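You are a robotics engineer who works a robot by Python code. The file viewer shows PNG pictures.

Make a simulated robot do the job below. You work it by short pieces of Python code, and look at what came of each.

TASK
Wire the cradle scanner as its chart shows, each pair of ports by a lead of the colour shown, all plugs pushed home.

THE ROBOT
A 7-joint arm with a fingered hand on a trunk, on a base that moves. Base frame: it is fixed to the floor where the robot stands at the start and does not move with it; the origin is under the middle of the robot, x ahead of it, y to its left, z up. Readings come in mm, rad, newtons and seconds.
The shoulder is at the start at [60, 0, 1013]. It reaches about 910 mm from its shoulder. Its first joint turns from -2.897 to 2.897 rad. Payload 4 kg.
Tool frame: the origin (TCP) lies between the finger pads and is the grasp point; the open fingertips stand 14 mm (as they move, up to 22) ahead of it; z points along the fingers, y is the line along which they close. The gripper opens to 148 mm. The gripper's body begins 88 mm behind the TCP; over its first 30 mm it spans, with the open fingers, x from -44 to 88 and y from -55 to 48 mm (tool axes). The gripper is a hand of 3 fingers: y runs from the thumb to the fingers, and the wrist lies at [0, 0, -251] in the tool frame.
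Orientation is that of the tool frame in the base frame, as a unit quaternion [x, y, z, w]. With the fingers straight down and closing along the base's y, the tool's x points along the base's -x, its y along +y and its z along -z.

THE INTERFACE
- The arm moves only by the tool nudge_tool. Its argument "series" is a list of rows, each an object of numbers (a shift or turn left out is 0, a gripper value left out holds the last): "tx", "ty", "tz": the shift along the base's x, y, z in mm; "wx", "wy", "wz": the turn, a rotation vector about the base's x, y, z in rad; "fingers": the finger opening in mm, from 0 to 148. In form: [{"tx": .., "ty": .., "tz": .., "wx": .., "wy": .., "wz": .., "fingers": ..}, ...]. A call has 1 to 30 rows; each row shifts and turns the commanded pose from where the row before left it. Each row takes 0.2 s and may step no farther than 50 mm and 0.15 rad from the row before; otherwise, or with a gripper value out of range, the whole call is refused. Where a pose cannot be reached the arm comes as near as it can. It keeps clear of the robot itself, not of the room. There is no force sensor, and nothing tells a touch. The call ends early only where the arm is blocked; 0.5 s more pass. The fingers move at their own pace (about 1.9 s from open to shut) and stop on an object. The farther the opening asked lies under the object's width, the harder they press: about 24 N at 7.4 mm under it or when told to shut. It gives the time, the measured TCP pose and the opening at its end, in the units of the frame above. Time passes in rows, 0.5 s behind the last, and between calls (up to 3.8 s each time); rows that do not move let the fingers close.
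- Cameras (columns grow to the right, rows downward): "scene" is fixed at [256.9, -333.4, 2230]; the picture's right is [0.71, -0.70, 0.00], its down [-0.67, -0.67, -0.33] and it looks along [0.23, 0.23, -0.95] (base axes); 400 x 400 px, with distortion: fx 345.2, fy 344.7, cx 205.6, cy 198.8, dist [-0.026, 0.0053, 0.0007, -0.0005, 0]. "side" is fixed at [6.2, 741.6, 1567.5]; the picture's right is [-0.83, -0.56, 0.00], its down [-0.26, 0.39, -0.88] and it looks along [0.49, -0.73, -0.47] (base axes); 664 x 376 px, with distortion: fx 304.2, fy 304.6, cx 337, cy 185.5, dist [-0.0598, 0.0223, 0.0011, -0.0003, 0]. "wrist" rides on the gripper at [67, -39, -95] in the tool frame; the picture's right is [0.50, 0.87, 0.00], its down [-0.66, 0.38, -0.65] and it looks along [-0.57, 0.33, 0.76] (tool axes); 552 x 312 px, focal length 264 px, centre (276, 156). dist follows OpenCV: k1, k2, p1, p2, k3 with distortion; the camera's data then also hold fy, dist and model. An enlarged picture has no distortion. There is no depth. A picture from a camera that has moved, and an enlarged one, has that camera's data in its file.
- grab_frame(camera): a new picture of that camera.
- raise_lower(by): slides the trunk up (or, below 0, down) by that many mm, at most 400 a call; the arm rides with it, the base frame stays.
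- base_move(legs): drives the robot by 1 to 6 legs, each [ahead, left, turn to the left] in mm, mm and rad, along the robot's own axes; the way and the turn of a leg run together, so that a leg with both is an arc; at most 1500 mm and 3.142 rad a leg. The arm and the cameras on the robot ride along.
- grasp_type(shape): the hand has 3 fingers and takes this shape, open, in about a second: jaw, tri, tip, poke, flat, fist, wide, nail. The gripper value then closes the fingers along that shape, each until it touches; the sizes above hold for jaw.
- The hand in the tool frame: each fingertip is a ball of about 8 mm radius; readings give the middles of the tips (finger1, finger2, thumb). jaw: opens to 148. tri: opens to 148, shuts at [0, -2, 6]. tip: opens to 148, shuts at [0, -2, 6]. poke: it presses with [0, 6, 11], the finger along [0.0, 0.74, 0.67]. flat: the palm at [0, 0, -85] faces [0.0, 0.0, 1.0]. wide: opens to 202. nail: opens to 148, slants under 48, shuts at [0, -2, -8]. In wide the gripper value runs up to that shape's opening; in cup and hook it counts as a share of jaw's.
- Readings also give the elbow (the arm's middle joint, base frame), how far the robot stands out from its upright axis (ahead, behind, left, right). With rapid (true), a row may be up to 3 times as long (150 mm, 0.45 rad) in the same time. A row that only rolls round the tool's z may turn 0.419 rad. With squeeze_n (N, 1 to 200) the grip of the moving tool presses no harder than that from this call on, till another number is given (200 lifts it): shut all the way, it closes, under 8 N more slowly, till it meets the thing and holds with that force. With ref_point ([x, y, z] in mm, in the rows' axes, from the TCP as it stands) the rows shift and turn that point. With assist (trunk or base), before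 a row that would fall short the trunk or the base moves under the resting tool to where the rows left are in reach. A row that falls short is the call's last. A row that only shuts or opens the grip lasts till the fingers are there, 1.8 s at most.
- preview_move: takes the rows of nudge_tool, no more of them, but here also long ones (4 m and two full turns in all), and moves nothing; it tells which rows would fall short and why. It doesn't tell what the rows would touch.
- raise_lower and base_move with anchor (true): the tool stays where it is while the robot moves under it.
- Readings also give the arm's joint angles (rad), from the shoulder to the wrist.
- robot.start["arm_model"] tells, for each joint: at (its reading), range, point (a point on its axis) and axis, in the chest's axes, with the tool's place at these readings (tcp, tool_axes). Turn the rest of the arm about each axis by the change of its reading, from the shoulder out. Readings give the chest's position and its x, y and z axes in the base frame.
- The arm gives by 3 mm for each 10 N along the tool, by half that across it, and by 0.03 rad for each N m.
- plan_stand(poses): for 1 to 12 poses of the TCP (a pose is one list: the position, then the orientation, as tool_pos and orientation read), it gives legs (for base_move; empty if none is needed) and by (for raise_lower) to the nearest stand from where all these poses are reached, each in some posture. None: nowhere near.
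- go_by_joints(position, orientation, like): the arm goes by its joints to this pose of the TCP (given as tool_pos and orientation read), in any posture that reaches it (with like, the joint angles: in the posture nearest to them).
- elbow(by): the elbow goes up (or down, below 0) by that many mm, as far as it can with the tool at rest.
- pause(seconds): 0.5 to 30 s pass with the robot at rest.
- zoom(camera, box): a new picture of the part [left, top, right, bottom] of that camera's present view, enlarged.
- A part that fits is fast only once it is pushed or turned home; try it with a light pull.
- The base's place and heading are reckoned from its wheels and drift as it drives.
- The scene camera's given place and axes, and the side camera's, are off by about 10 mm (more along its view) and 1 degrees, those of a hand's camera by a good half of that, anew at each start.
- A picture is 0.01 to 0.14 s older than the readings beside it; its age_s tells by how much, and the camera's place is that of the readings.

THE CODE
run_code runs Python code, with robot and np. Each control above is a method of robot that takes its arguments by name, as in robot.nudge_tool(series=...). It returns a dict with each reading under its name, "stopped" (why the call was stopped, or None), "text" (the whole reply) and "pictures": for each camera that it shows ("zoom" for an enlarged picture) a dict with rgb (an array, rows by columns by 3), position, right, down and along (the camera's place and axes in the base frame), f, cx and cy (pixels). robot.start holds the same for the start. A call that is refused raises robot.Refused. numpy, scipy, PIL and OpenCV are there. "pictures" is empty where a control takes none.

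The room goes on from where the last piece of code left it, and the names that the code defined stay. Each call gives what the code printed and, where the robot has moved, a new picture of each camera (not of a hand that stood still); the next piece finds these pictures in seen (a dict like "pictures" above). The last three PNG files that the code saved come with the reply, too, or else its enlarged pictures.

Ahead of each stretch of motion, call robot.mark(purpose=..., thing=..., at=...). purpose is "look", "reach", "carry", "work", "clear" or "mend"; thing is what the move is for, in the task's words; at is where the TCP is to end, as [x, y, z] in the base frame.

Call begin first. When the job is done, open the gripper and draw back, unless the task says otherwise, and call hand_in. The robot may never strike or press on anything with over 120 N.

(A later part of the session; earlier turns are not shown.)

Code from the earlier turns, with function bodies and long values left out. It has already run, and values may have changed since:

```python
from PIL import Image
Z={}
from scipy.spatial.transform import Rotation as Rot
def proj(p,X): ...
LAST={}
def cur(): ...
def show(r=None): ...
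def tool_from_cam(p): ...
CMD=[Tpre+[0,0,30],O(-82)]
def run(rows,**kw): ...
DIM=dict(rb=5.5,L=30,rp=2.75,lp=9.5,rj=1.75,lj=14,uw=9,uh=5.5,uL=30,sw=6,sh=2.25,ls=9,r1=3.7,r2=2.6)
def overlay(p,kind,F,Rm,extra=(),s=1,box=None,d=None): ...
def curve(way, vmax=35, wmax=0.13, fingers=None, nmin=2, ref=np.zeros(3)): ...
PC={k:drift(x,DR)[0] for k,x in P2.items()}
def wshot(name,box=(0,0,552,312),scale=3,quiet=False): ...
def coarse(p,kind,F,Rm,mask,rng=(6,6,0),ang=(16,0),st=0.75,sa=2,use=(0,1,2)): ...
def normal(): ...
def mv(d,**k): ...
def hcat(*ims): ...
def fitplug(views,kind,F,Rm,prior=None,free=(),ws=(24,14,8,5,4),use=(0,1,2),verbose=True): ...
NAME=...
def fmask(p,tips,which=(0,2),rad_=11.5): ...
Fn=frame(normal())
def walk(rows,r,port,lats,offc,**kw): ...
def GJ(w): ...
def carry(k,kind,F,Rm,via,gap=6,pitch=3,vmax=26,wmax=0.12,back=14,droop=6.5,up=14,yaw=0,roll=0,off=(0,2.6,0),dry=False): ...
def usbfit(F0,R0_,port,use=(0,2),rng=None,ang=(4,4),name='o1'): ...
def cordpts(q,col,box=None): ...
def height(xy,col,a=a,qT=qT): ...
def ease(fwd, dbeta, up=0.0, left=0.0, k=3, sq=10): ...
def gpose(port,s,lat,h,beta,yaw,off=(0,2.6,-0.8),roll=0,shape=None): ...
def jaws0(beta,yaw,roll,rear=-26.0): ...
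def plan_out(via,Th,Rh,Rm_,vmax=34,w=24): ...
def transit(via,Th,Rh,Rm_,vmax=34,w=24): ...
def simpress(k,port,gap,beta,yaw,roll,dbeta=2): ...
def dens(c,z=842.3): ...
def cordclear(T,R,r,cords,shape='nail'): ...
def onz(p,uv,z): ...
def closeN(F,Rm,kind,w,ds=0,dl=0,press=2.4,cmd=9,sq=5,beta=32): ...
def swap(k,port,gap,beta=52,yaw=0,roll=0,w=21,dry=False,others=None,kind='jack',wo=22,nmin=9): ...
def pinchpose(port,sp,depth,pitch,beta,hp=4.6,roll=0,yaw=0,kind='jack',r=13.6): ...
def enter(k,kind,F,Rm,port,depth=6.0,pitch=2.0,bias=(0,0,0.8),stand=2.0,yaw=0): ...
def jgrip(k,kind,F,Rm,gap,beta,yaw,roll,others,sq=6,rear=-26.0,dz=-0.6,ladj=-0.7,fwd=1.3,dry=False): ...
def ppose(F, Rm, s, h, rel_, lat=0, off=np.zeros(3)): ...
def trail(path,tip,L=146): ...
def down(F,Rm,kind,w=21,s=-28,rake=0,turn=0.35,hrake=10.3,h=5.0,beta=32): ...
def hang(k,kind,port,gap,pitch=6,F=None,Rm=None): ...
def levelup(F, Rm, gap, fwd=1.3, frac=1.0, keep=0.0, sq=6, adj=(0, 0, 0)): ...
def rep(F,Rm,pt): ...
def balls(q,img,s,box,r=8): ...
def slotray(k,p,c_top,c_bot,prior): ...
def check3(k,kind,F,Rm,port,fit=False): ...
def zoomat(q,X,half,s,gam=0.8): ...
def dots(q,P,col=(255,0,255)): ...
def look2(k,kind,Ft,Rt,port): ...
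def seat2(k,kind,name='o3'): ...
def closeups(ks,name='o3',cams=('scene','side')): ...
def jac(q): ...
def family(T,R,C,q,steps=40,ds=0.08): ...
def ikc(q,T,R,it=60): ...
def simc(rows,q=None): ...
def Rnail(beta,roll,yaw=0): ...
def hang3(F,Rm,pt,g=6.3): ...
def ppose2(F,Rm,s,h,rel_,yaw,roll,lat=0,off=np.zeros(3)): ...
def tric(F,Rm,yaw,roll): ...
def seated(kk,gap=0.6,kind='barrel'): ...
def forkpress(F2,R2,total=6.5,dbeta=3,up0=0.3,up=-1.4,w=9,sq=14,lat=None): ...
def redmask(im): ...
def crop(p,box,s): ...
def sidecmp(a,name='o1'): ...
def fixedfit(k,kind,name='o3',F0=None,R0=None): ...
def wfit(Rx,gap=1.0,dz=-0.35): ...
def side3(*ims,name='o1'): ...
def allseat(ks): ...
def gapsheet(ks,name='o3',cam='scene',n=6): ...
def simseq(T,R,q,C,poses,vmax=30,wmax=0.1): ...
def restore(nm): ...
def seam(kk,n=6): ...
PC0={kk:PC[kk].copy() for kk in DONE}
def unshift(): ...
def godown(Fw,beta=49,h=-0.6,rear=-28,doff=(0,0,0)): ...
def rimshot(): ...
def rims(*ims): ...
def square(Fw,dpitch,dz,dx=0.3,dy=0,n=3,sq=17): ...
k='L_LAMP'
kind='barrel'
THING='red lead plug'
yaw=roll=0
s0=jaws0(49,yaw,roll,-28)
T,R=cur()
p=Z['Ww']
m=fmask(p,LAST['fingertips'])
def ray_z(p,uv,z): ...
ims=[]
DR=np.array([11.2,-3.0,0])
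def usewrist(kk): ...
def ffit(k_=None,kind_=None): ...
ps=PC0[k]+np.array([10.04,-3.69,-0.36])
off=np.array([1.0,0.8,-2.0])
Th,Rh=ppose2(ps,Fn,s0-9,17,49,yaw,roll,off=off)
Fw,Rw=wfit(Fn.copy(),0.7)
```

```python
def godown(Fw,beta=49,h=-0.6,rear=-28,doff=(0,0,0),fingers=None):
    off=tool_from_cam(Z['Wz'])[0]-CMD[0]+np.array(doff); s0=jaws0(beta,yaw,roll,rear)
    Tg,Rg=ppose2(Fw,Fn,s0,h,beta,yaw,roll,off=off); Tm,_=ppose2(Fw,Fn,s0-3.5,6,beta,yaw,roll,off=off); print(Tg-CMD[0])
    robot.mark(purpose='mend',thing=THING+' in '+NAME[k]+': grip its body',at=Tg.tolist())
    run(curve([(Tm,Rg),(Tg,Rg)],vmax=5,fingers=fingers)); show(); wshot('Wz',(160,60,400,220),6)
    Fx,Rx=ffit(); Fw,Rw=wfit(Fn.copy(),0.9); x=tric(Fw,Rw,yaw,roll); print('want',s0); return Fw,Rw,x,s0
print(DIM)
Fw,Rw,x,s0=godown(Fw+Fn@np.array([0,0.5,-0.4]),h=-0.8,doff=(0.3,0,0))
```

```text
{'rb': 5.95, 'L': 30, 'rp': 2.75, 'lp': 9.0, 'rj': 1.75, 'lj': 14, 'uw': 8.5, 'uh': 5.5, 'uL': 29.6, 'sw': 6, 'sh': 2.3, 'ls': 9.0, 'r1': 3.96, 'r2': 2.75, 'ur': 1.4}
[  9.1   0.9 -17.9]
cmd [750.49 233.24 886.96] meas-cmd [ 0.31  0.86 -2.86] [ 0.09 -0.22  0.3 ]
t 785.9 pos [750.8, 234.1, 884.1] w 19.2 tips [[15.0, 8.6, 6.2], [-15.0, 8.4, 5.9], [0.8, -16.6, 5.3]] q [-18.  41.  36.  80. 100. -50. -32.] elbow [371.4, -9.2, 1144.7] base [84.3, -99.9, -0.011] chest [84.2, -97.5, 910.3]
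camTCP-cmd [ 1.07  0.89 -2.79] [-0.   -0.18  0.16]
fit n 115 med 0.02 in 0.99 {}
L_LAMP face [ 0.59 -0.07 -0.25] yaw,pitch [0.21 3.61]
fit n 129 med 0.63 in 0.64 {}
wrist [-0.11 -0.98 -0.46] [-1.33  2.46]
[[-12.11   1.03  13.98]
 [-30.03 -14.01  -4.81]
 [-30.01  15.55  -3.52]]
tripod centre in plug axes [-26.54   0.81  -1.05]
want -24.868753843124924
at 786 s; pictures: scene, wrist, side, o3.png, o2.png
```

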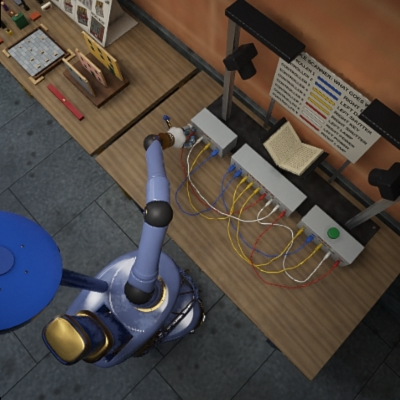

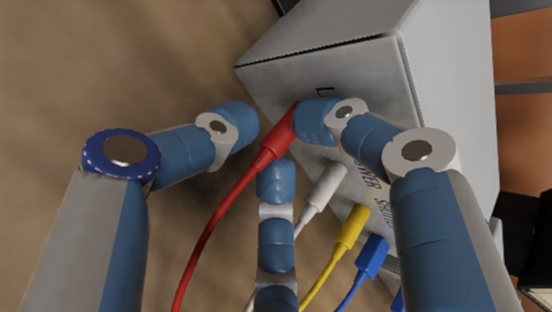

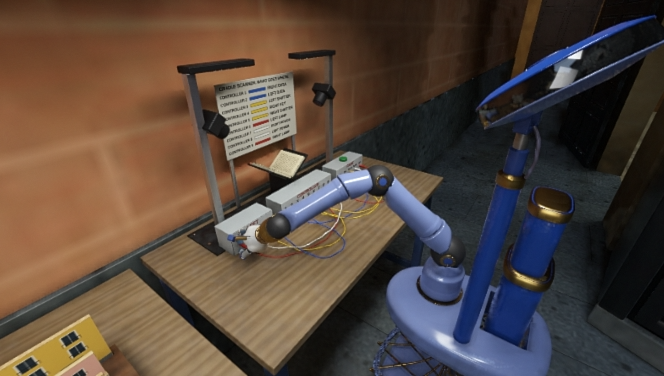

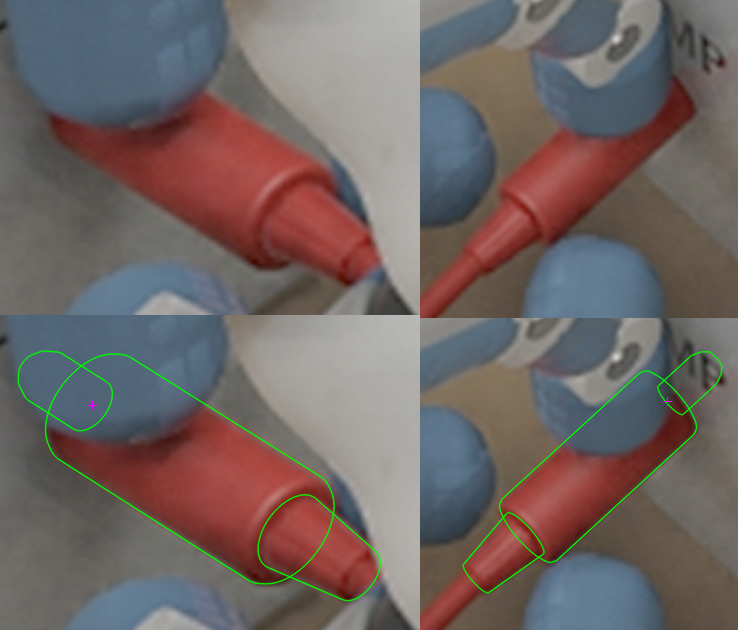

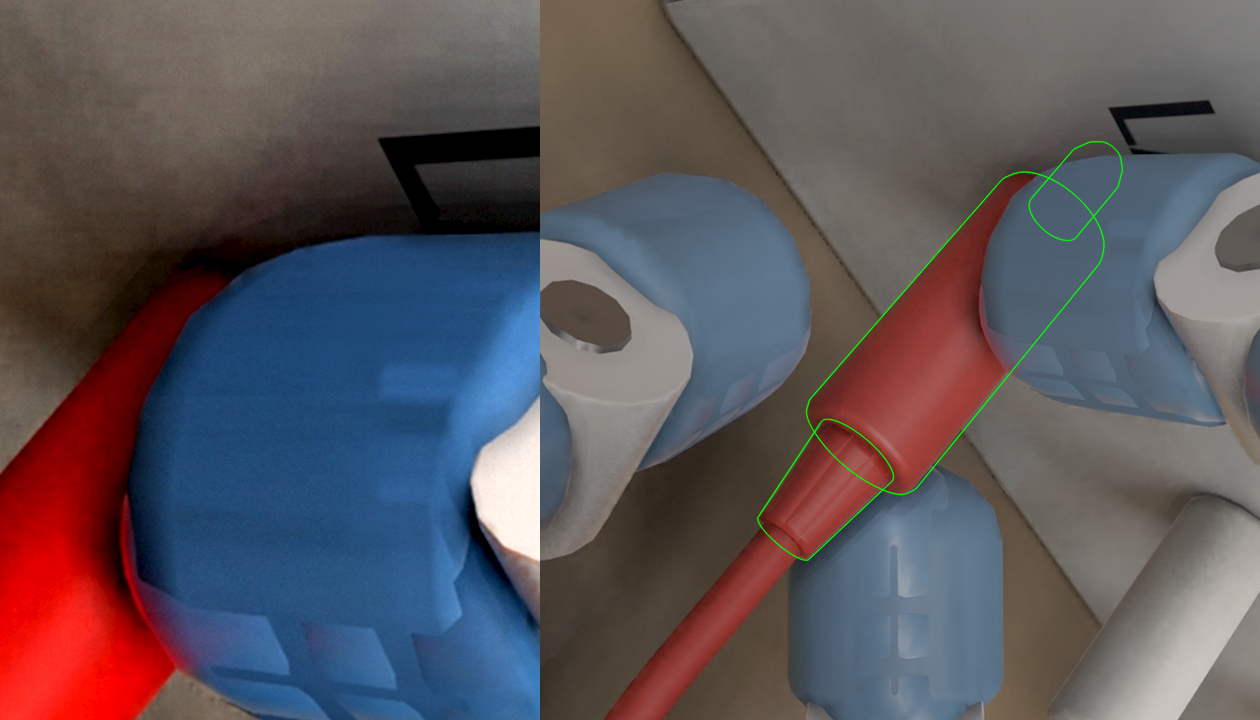

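```python
b0=rimshot()
run([mv((1.6,-0.5,0.2)),dict(fingers=0)],squeeze_n=9); show(); wshot('Wz',(160,60,400,220),6)
Fx,Rx=ffit(); Fw,Rw=wfit(Fn.copy(),0.5); x=tric(Fw,Rw,yaw,roll); print(x,LAST['width'])
```

```text
cmd [752.08 232.71 887.16] meas-cmd [ 1.22  1.39 -1.96] [-0.03 -0.53  0.15]
t 787.4 pos [753.3, 234.1, 885.2] w 10.6 tips [[12.3, 6.5, 5.7], [-11.7, 6.4, 6.1], [-0.2, -12.9, 5.4]] q [-18.  41.  35.  80. 100. -50. -32.] elbow [371.4, -9.2, 1144.7] base [84.3, -99.9, -0.011] chest [83.9, -97.7, 910.3]
camTCP-cmd [ 1.81 -0.5  -0.37] [ 0.04 -0.54  0.3 ]
fit n 88 med 0.46 in 0.86 {}
L_LAMP face [ 0.59  0.28 -0.14] yaw,pitch [-1.53  1.23]
fit n 89 med 0.48 in 0.91 {}
wrist [ 1.1  -3.15 -0.41] [-1.66  2.  ]
[[-13.71   1.73  14.35]
 [-27.23 -10.44  -1.31]
 [-28.    12.02  -0.58]]
tripod centre in plug axes [-25.25   1.     1.27]
[-25.25   1.     1.27] 10.6
at 787 s; pictures: scene, wrist, side, o3.png, o2.png
```

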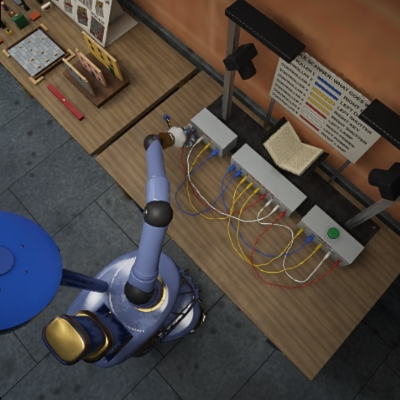

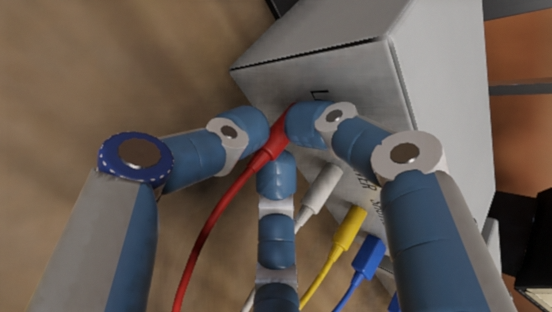

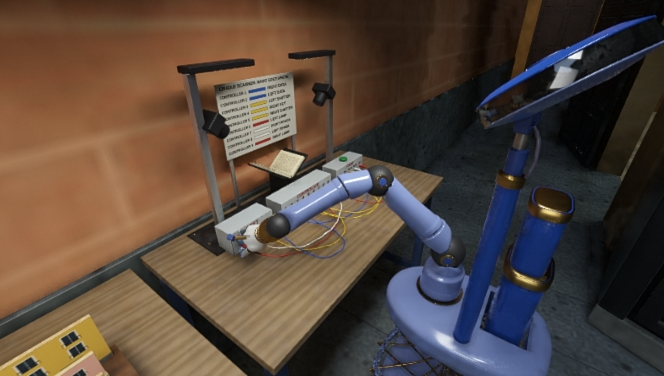

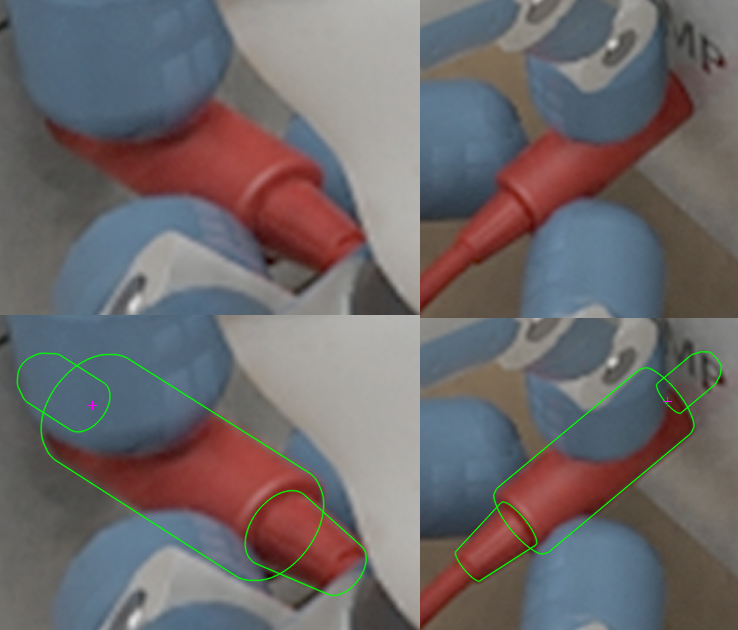

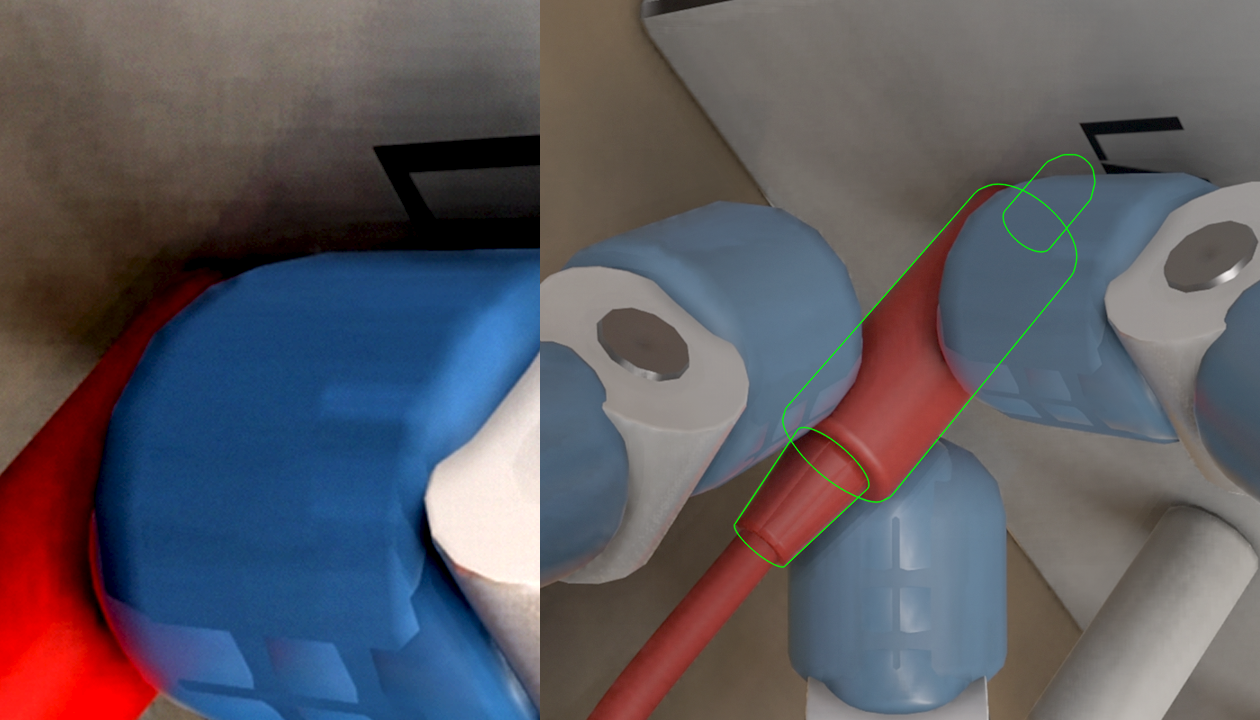

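```python
Fw0=PC[k]+Fn@np.array([0.2,-1.0,-0.3])
robot.mark(purpose='mend',thing=THING+' in '+NAME[k]+': press it home',at=(CMD[0]+Fn@np.array([5,-2.4,-2.3])).tolist())
square(Fw0,2.0,-1.3,5.0,-2.4,n=4,sq=16); wshot('Wz',(160,60,400,220),6)
Fx,Rx=ffit(); Fw,Rw=wfit(Fn.copy(),0.0); x=tric(Fw,Rw,yaw,roll); b1=rimshot(); rims(b0,b1)
```

```text
cmd [756.81 230.24 884.93] meas-cmd [-3.01  2.36  1.97] [ 0.19 -0.83  0.16]
t 788.6 pos [753.8, 232.6, 886.9] w 11.4 tips [[10.4, 5.4, 4.5], [-11.7, 6.4, 6.1], [0.1, -10.7, 4.0]] q [-18.  41.  34.  81.  96. -49. -28.] elbow [367.3, -4.7, 1146.3] base [84.2, -99.9, -0.011] chest [82.7, -98.5, 913.0]
camTCP-cmd [-2.48  1.77  3.2 ] [ 0.33 -0.81  0.28]
fit n 42 med 0.34 in 0.81 {}
L_LAMP face [0.78 0.04 0.07] yaw,pitch [ 0.21 -0.33]
fit n 77 med 0.42 in 0.92 {}
wrist [ 1.14 -2.93 -0.35] [0.45 0.32]
[[-16.23   1.83  14.78]
 [-26.78  -9.81  -0.88]
 [-27.03  10.89   1.87]]
tripod centre in plug axes [-24.56   1.53   1.91]
at 789 s; pictures: scene, wrist, side, o3.png, o2.png, o1.png
```

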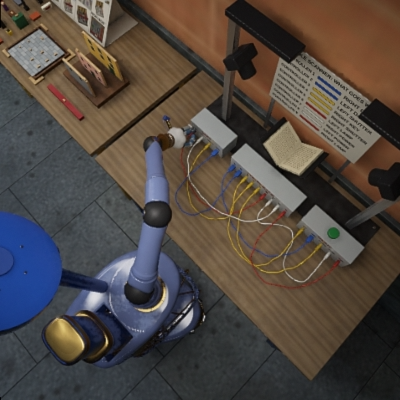

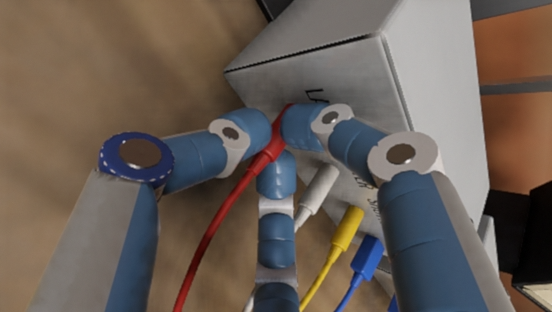

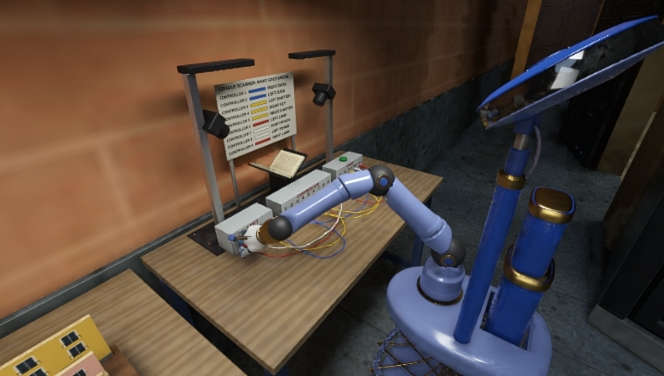

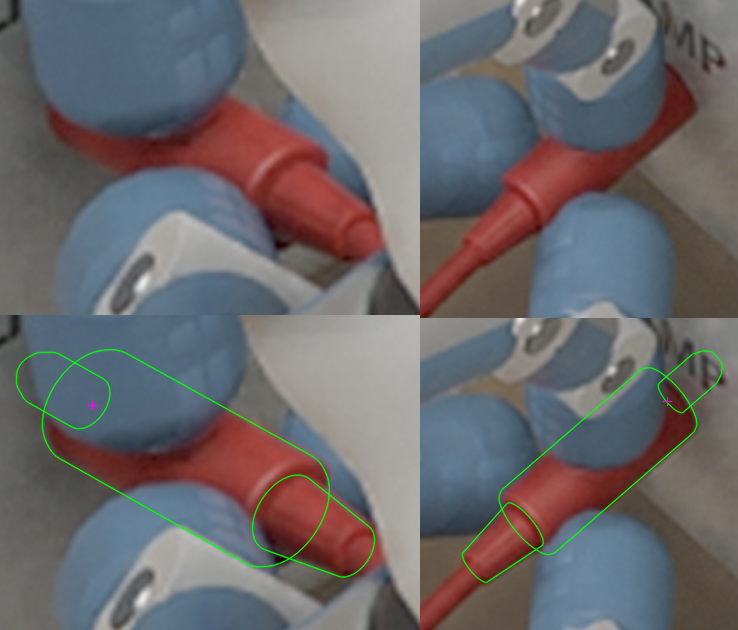

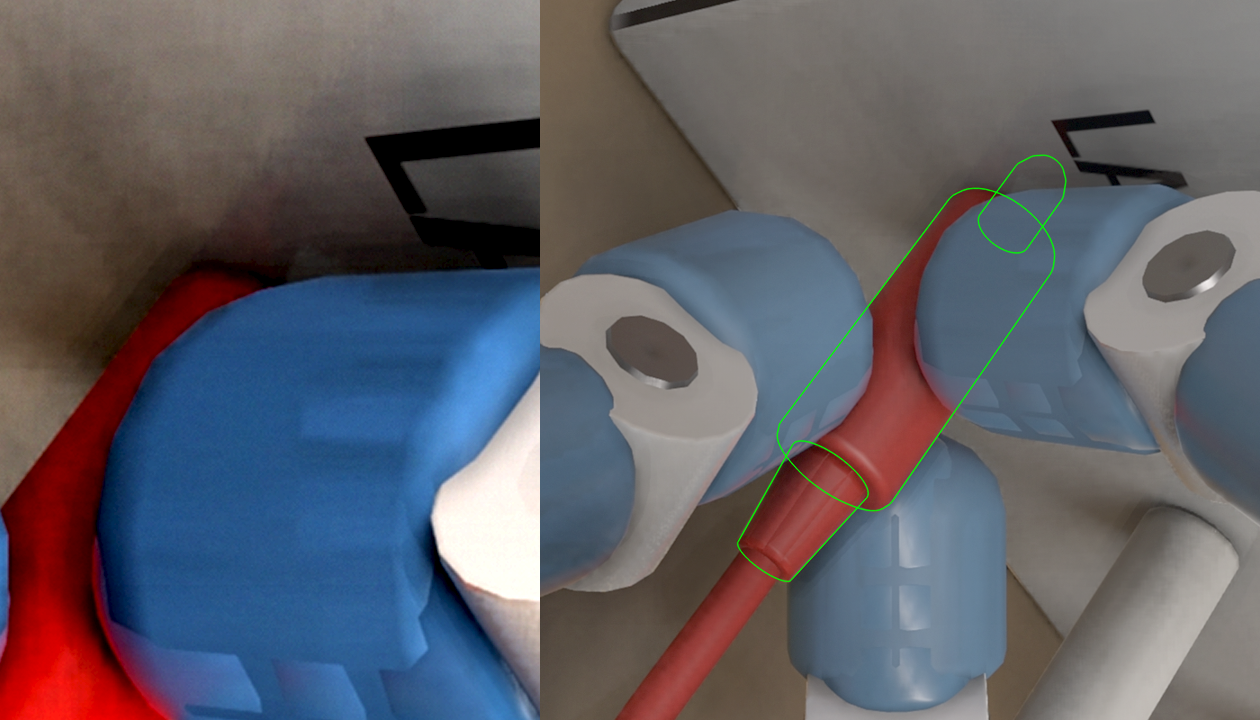

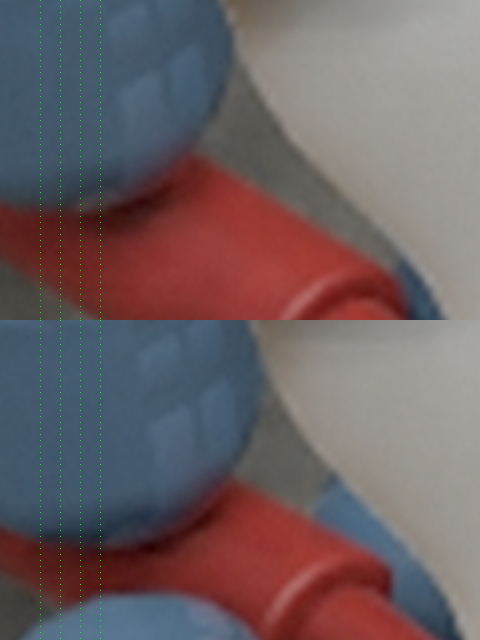

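```python
robot.mark(purpose='mend',thing=THING+' in '+NAME[k]+': check it with a light pull',at=(CMD[0]+Fn@np.array([-4.2,1.6,2.2])).tolist())
run([mv((-2.1,0.8,1.1)),mv((-2.1,0.8,1.1))],squeeze_n=12); show()
Fx,Rx=ffit()
```

```text
cmd [752.64 231.9  887.13] meas-cmd [ 0.66  0.3  -1.03] [ 0.12 -0.72  0.24]
t 789.4 pos [753.3, 232.2, 886.1] w 10.9 tips [[10.4, 5.4, 5.4], [-11.7, 6.4, 6.1], [-0.2, -10.5, 4.5]] q [-18.  41.  34.  82.  96. -49. -28.] elbow [370.6, -6.7, 1148.6] base [84.4, -99.9, -0.011] chest [84.5, -97.9, 912.2]
fit n 51 med 0.36 in 0.86 {}
L_LAMP face [0.78 0.15 0.01] yaw,pitch [ 1.01 -0.78]
at 789 s; pictures: scene, wrist, side, o3.png
```

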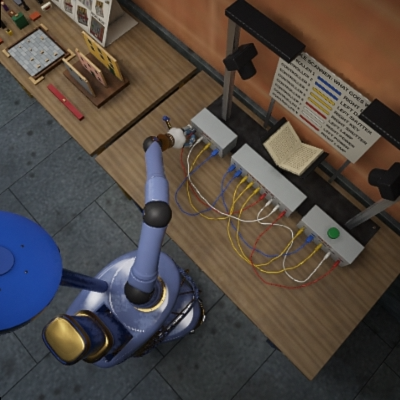

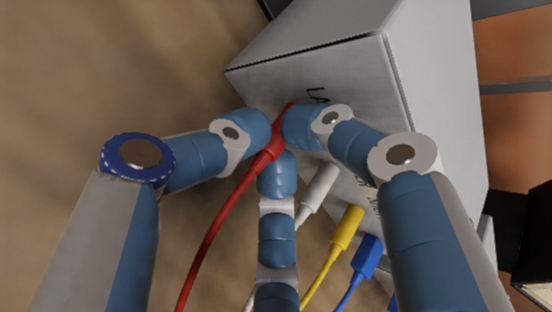

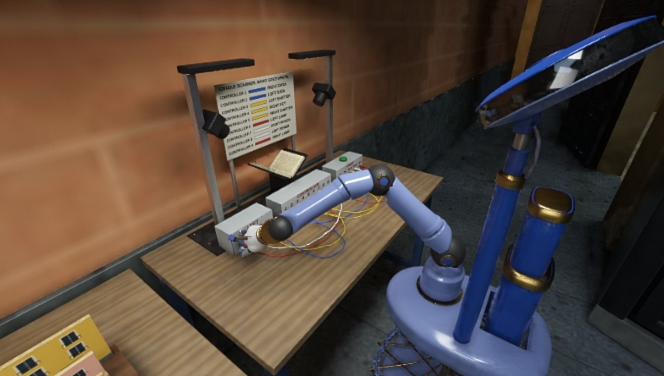

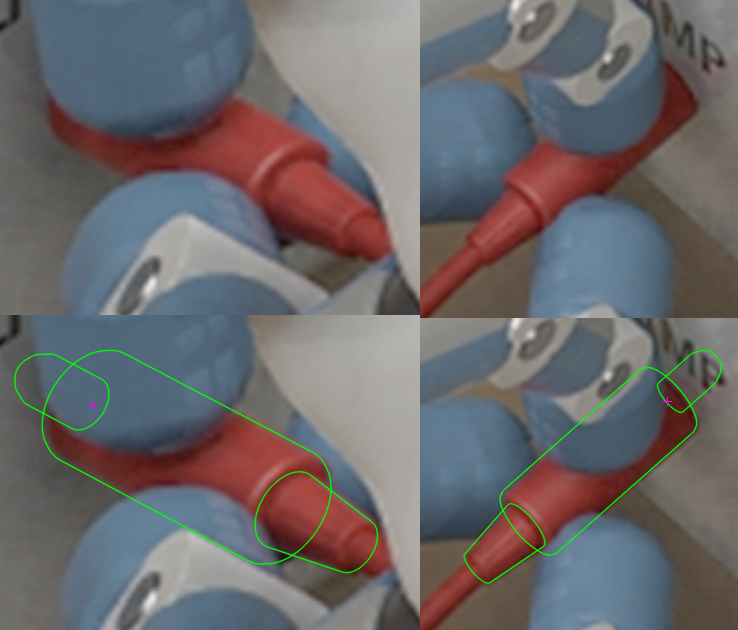

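```python
kprev=k; ps_prev=PC0[k]+np.array([11.5,-4.3,-0.36])
robot.mark(purpose='clear',thing=THING+' in '+NAME[k],at=(CMD[0]-CMD[1][:,2]*13+np.array([0,0,8.5])).tolist())
run([dict(fingers=18.5,tz=1.2)]); 
k='L_POWER'; kind='barrel'; THING='white lead plug'; usewrist(k)
ps=PC0[k]+np.array([10.3,-3.9,-0.36]); off=np.array([0.8,0.8,-2.4]); s0=jaws0(49,0,0,-28)
Th,Rh=ppose2(ps,Fn,s0-9,17,49,0,0,off=off)
T0=CMD[0].copy(); zt=CMD[1][:,2]; T1=T0-zt*13+np.array([0,0,8.]); Tm=(T1+Th)/2+np.array([-3,0,9.])
rows=curve([(T1,CMD[1]),(T1+np.array([-2,-4,7.]),CMD[1]),(Th+np.array([-2,5,7.]),Rh),(Th,Rh)],vmax=13)
walk(rows,17.2,ps_prev,[0,-45.8,-91.8],off,shape='jaw')
```

```text
cmd [752.64 231.9  888.33] meas-cmd [-0.14  0.3  -2.63] [ 0.2  -0.4   0.21]
{0: (0.4, 6.8), -45.8: (10.7, 6.8), -91.8: (52.1, 41.0), 'table': 32.4, 'panel': 7.5}
{0: (6.3, 8.1), -45.8: (17.2, 14.0), -91.8: (56.6, 46.5), 'table': 42.7, 'panel': 13.2}
{0: (9.8, 10.7), -45.8: (18.0, 16.8), -91.8: (54.1, 46.8), 'table': 50.5, 'panel': 15.6}
{0: (8.5, 9.1), -45.8: (11.7, 11.4), -91.8: (44.1, 39.4), 'table': 50.9, 'panel': 15.8}
{0: (13.5, 13.4), -45.8: (8.5, 9.1), -91.8: (33.2, 30.2), 'table': 51.1, 'panel': 15.8}
{0: (19.1, 17.7), -45.8: (10.6, 11.2), -91.8: (24.8, 22.3), 'table': 50.1, 'panel': 15.2}
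{0: (17.2, 14.5), -45.8: (7.7, 8.9), -91.8: (18.5, 15.6), 'table': 44.1, 'panel': 13.5}
at 790 s; pictures: scene, wrist, side
```

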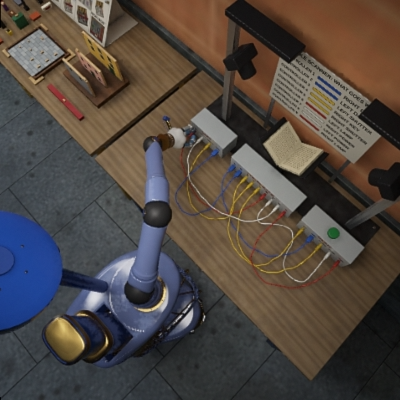

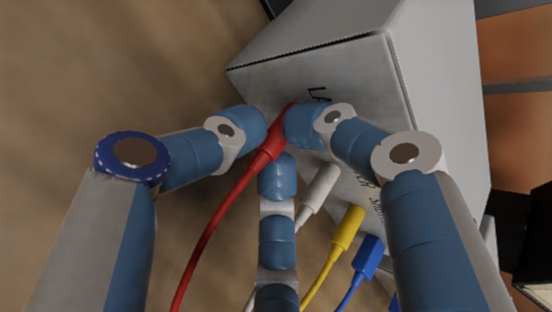

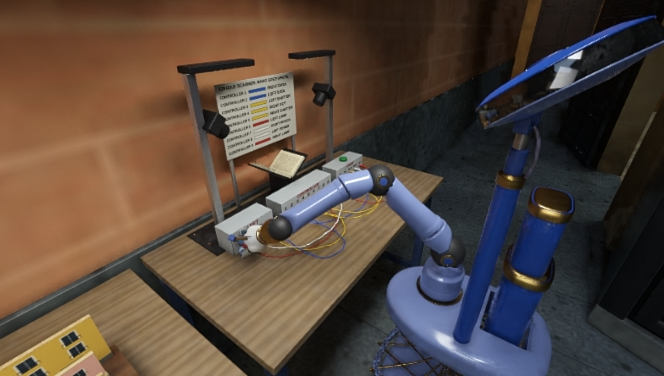

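```python
print(LAST['width'])
robot.mark(purpose='mend',thing=THING+' in '+NAME[k]+': reach for its body',at=Th.tolist())
run([dict(tz=0.3)]+[dict(rows[0],tz=rows[0]['tz']-0.3)]+rows[1:]); show(); wshot('Wz',(160,60,400,220),6); Fw,Rw=wfit(Fn.copy(),0.7); x=tric(Fw,Rw,yaw,roll)
keep=PC[k]; unshift(); allseat(['L_LAMP']); PC[k]=keep
Fx,Rx=ffit()
```

```text
15.5
cmd [741.34 186.31 905.26] meas-cmd [ 0.06 -0.61 -3.96] [-0.03 -0.15 -0.04]
t 792.2 pos [741.4, 185.7, 901.3] w 18.0 tips [[14.8, 8.0, 5.4], [-14.9, 8.0, 6.7], [0.0, -17.2, 5.8]] q [-11.  34.  36.  89. 102. -46. -32.] elbow [350.8, -40.5, 1177.5] base [84.3, -99.9, -0.011] chest [84.6, -97.9, 912.2]
camTCP-cmd [-0.69 -0.54 -3.3 ] [-0.06 -0.09 -0.06]
fit n 100 med 0.02 in 0.92 {}
wrist [-1.53 -2.59 -0.33] [-0.42  0.75]
[[-21.92   0.44  31.54]
 [-38.16 -14.31  11.47]
 [-38.41  14.97  12.27]]
tripod centre in plug axes [-35.01   0.05  15.93]
L_LAMP R1l scene 0.27 (yaw 1.0) side -0.40 (yaw 0.1)
fit n 105 med 0.45 in 0.9 {}
L_POWER face [-0.62  0.32 -0.16] yaw,pitch [ 3.67 -5.68]
at 792 s; pictures: scene, wrist, side, o2.png, o3.png
```

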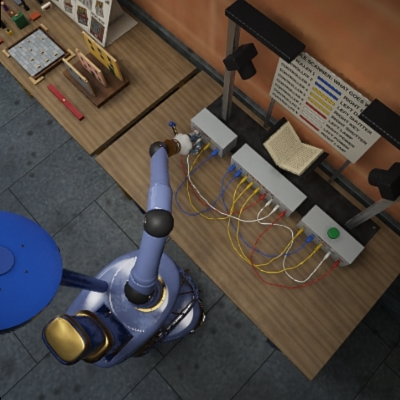

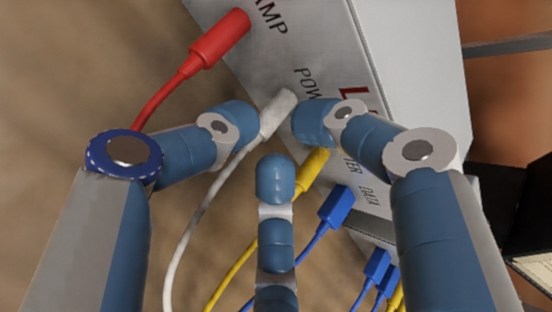

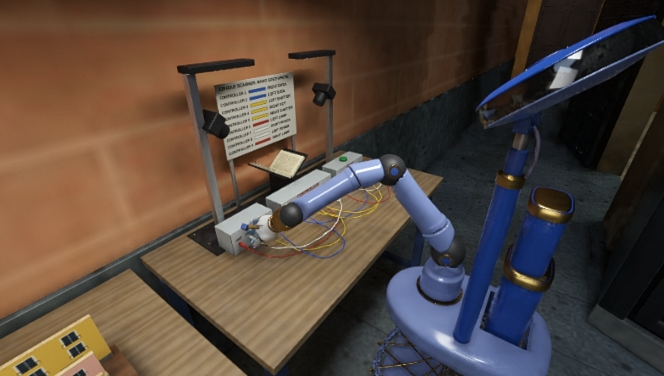

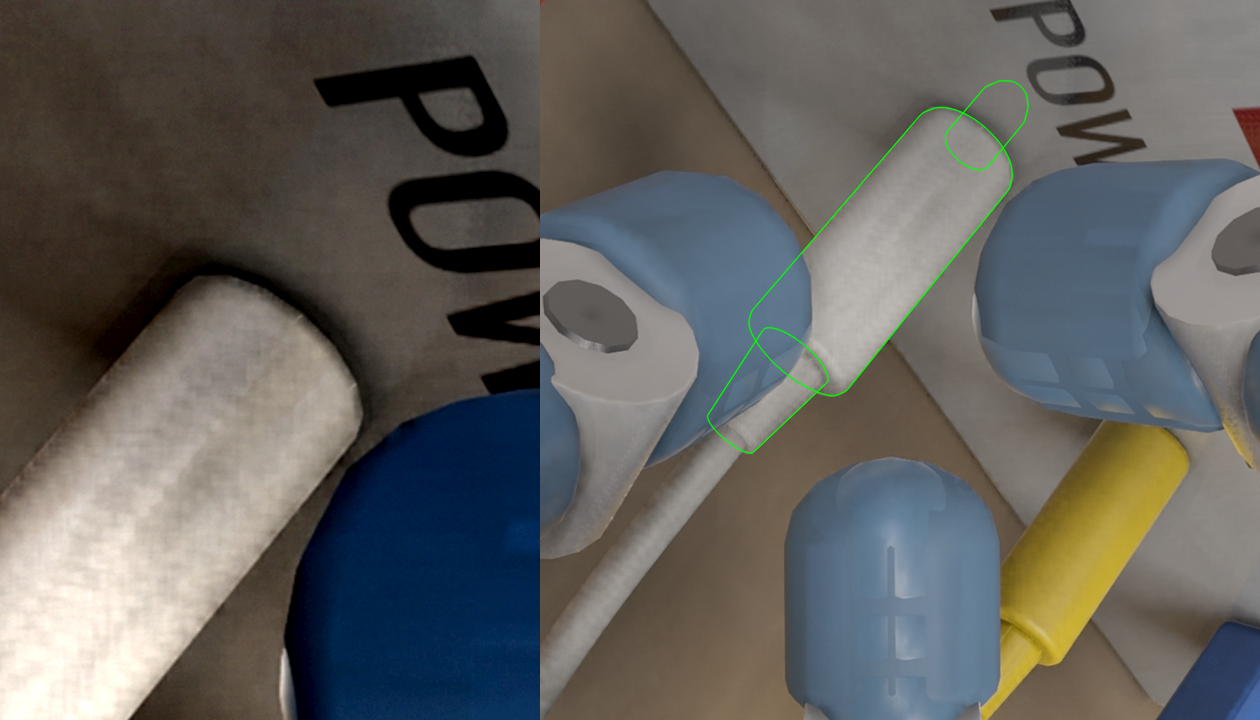

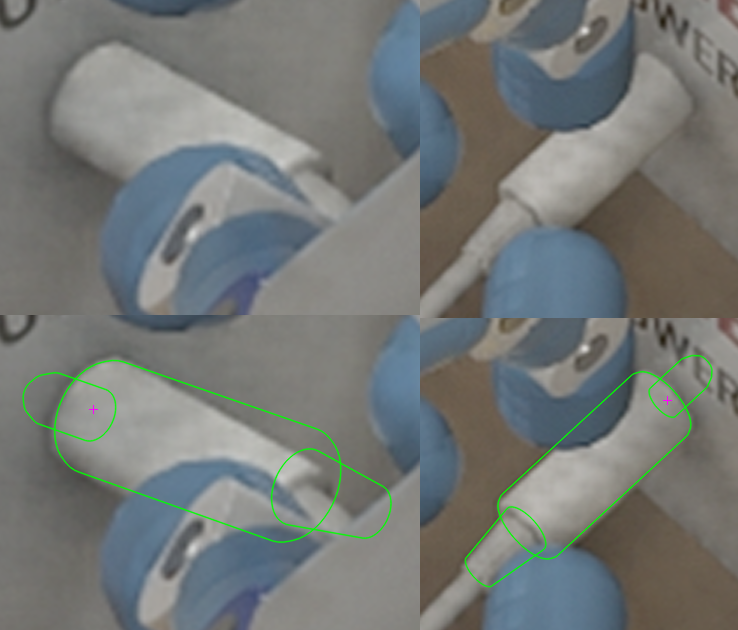

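```python
Fw,Rw,x,s0=godown(Fw+Fn@np.array([0.3,0,-0.2]),h=-0.7,doff=(0.0,0.3,0))
```

```text
[  9.94  -0.81 -16.97]
cmd [751.28 185.5  888.29] meas-cmd [ 1.22  0.7  -3.59] [-0.1  -0.21 -0.07]
t 793.5 pos [752.5, 186.2, 884.7] w 18.0 tips [[14.8, 8.0, 5.4], [-14.9, 8.0, 6.7], [0.0, -17.2, 5.8]] q [-12.  36.  35.  88. 100. -45. -32.] elbow [359.7, -38.4, 1169.1] base [84.3, -99.9, -0.011] chest [84.7, -97.8, 912.2]
camTCP-cmd [ 0.09  1.12 -1.41] [-0.18 -0.05 -0.03]
fit n 73 med 0.4 in 0.97 {}
L_POWER face [0.46 0.07 0.07] yaw,pitch [0.81 1.93]
fit n 125 med 0.08 in 0.91 {}
wrist [-1.6  -2.   -0.31] [-0.63  0.29]
[[-11.47   1.14  16.2 ]
 [-27.29 -13.94  -3.96]
 [-28.07  15.33  -3.23]]
tripod centre in plug axes [-24.44   0.49   0.49]
want -25.043161528677427
at 794 s; pictures: scene, wrist, side, o3.png, o2.png
```

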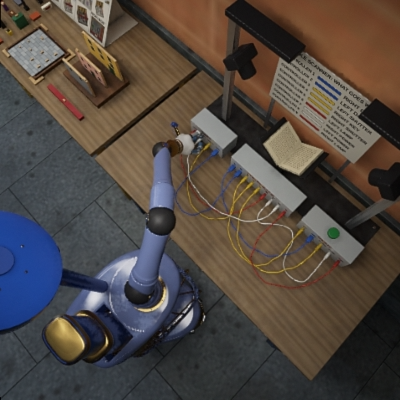

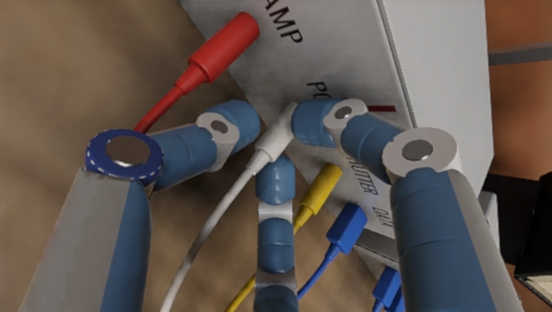

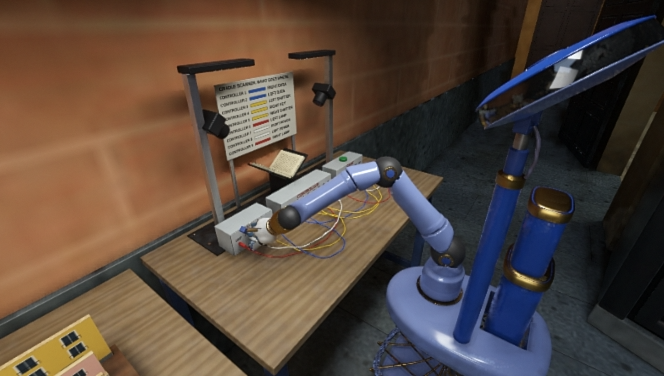

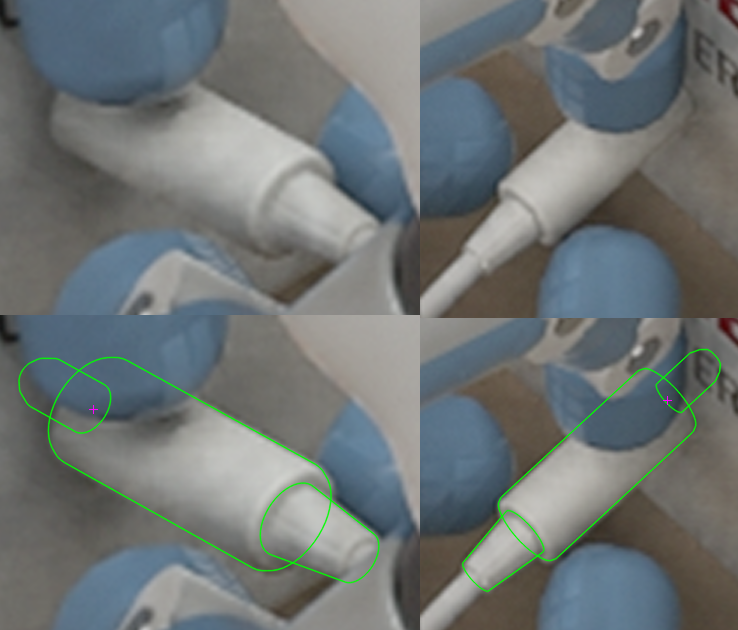

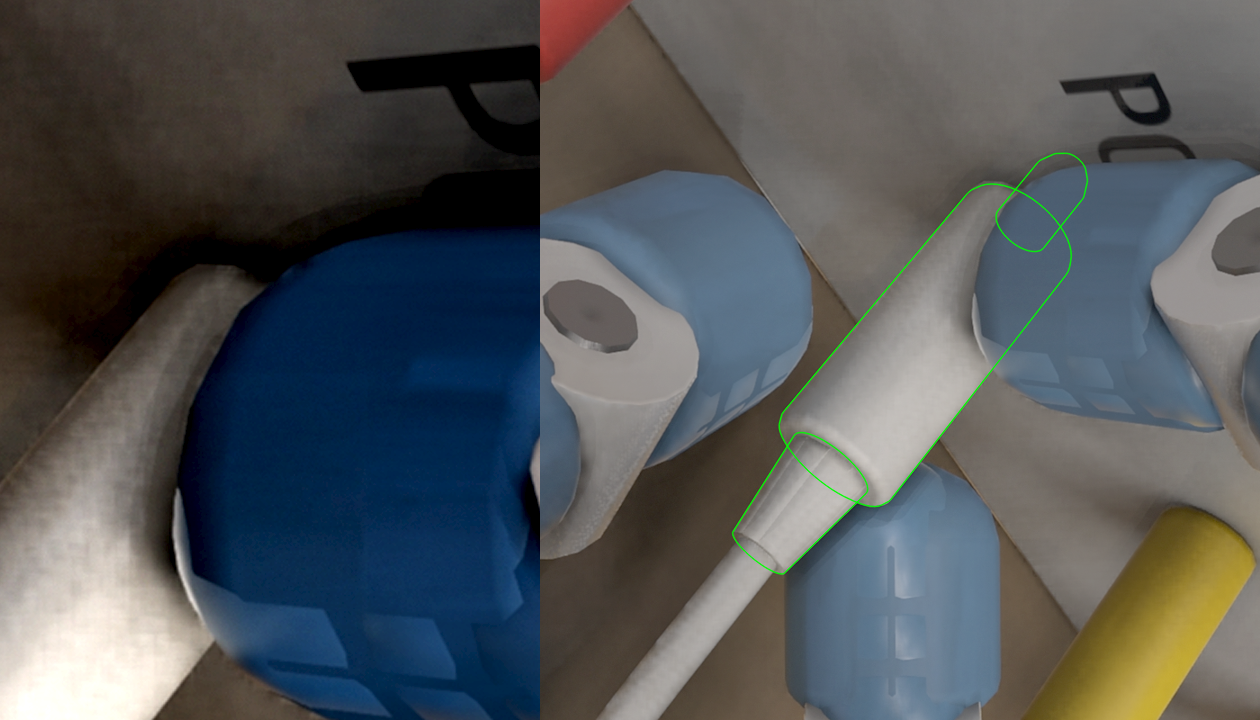

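```python
b0=rimshot()
run([mv((0,-0.3,-0.6)),dict(fingers=0)],squeeze_n=9); show(); wshot('Wz',(160,60,400,220),6)
Fx,Rx=ffit(); Fw,Rw=wfit(Fn.copy(),0.5); x=tric(Fw,Rw,yaw,roll); print(x,LAST['width'])
```

```text
cmd [751.28 185.2  887.69] meas-cmd [ 1.12  0.8  -1.19] [-0.06 -0.46 -0.02]
t 794.8 pos [752.4, 186.0, 886.5] w 10.4 tips [[12.2, 7.6, 5.7], [-12.0, 7.2, 6.0], [0.0, -12.1, 6.1]] q [-12.  36.  35.  88.  99. -44. -31.] elbow [359.1, -35.7, 1166.2] base [84.3, -99.9, -0.011] chest [84.5, -98.0, 912.2]
camTCP-cmd [ 1.22  2.12 -0.4 ] [-0.05 -0.52 -0.05]
fit n 64 med 0.55 in 0.95 {}
L_POWER face [0.11 0.46 0.07] yaw,pitch [ 0.75 -2.11]
fit n 91 med 0.18 in 0.95 {}
wrist [-0.24 -1.06 -0.31] [ 0.48 -0.38]
[[-13.33   0.17  14.52]
 [-26.84 -11.46  -1.85]
 [-26.08  11.24  -1.36]]
tripod centre in plug axes [-24.64   0.75   0.63]
[-24.64   0.75   0.63] 10.4
at 795 s; pictures: scene, wrist, side, o3.png, o2.png
```

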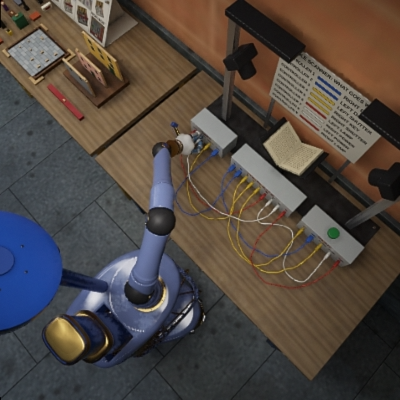

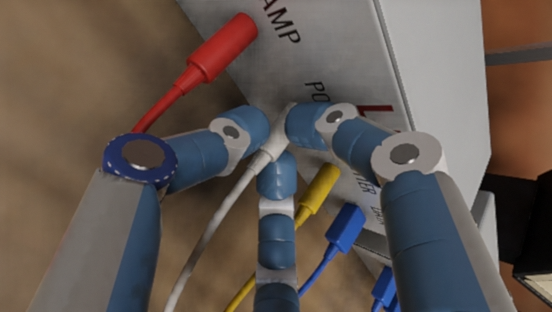

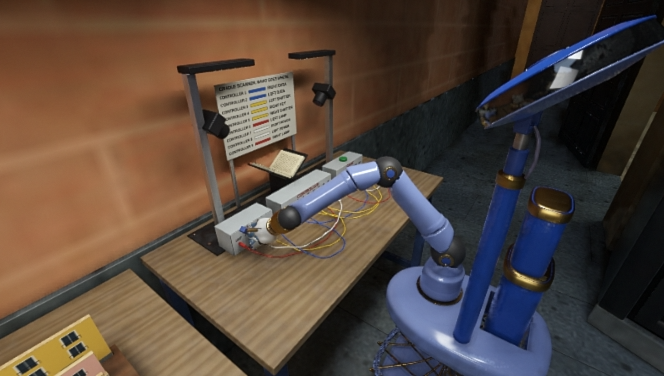

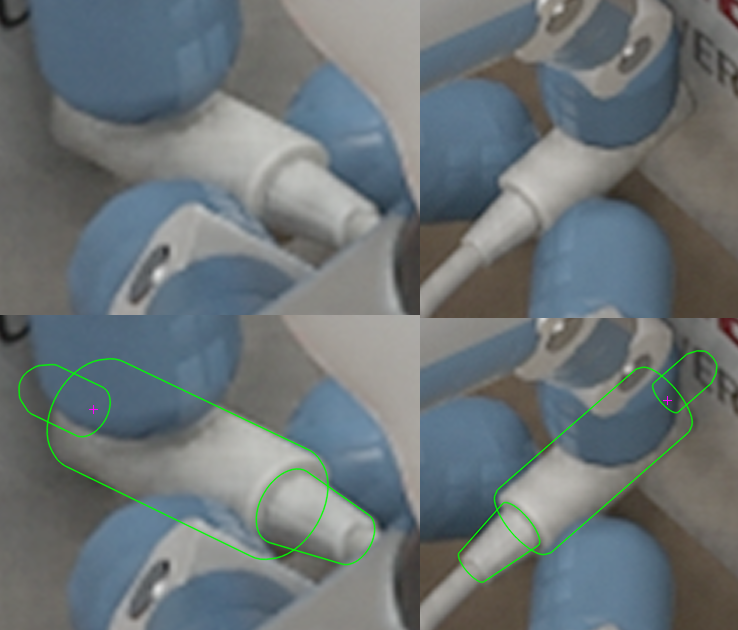

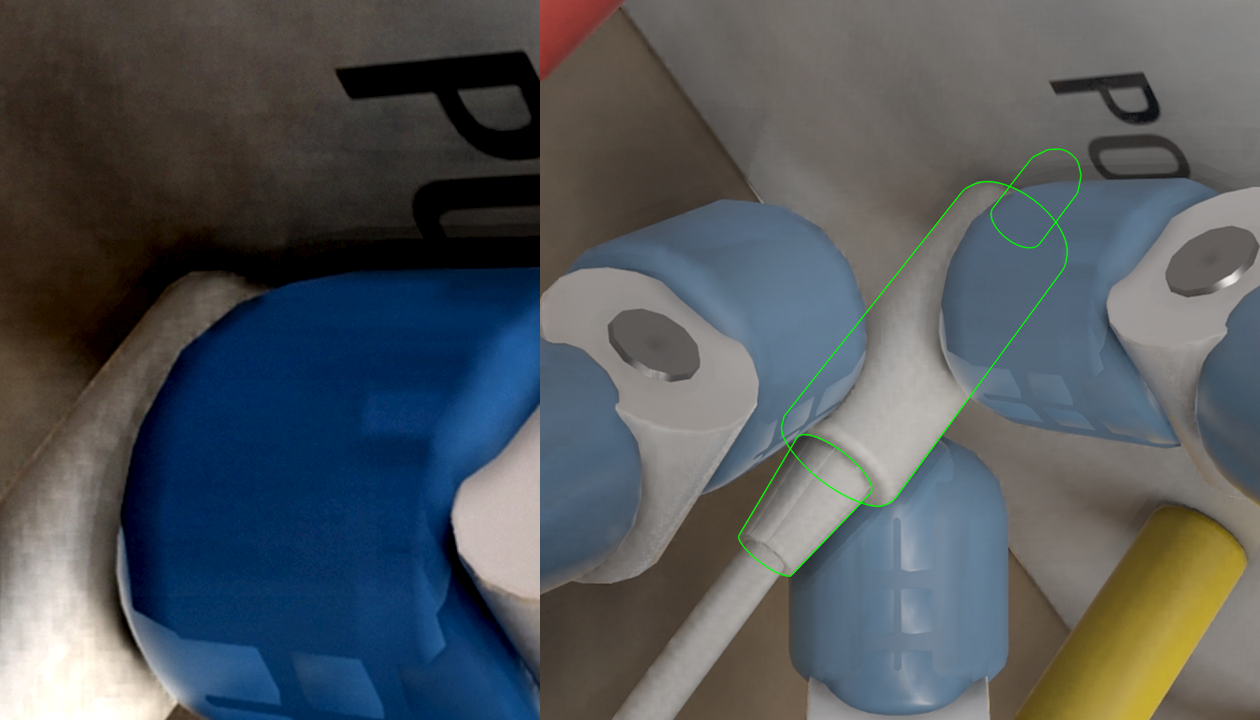

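```python
Fw0=PC[k]+Fn@np.array([-0.3,-1.3,-0.3])
robot.mark(purpose='mend',thing=THING+' in '+NAME[k]+': press it home',at=(CMD[0]+Fn@np.array([5,-1.6,-3])).tolist())
square(Fw0,3.3,-1.6,5.0,-1.6,n=4,sq=16); wshot('Wz',(160,60,400,220),6)
Fx,Rx=ffit(); Fw,Rw=wfit(Fn.copy(),0.0); x=tric(Fw,Rw,yaw,roll)
```

```text
cmd [755.86 183.53 884.54] meas-cmd [-2.56  2.57  0.36] [ 0.2  -0.9   0.19]
t 796.1 pos [753.3, 186.1, 884.9] w 10.9 tips [[10.8, 5.4, 5.5], [-10.2, 6.9, 5.2], [-0.5, -10.6, 5.0]] q [-13.  35.  33.  91.  92. -43. -23.] elbow [354.0, -34.1, 1169.9] base [84.1, -99.9, -0.011] chest [83.3, -97.1, 911.8]
camTCP-cmd [-2.    2.3   0.98] [ 0.16 -0.88  0.16]
fit n 70 med 0.4 in 0.93 {}
L_POWER face [0.42 0.38 0.06] yaw,pitch [ 1.6  -1.37]
fit n 82 med 0.51 in 0.93 {}
wrist [-0.19 -1.62 -0.42] [ 0.68 -0.31]
[[-13.99   0.55  11.99]
 [-24.71 -11.11  -1.88]
 [-24.9    8.9   -1.98]]
tripod centre in plug axes [-22.88  -0.05  -0.85]
at 796 s; pictures: scene, wrist, side, o3.png, o2.png
```

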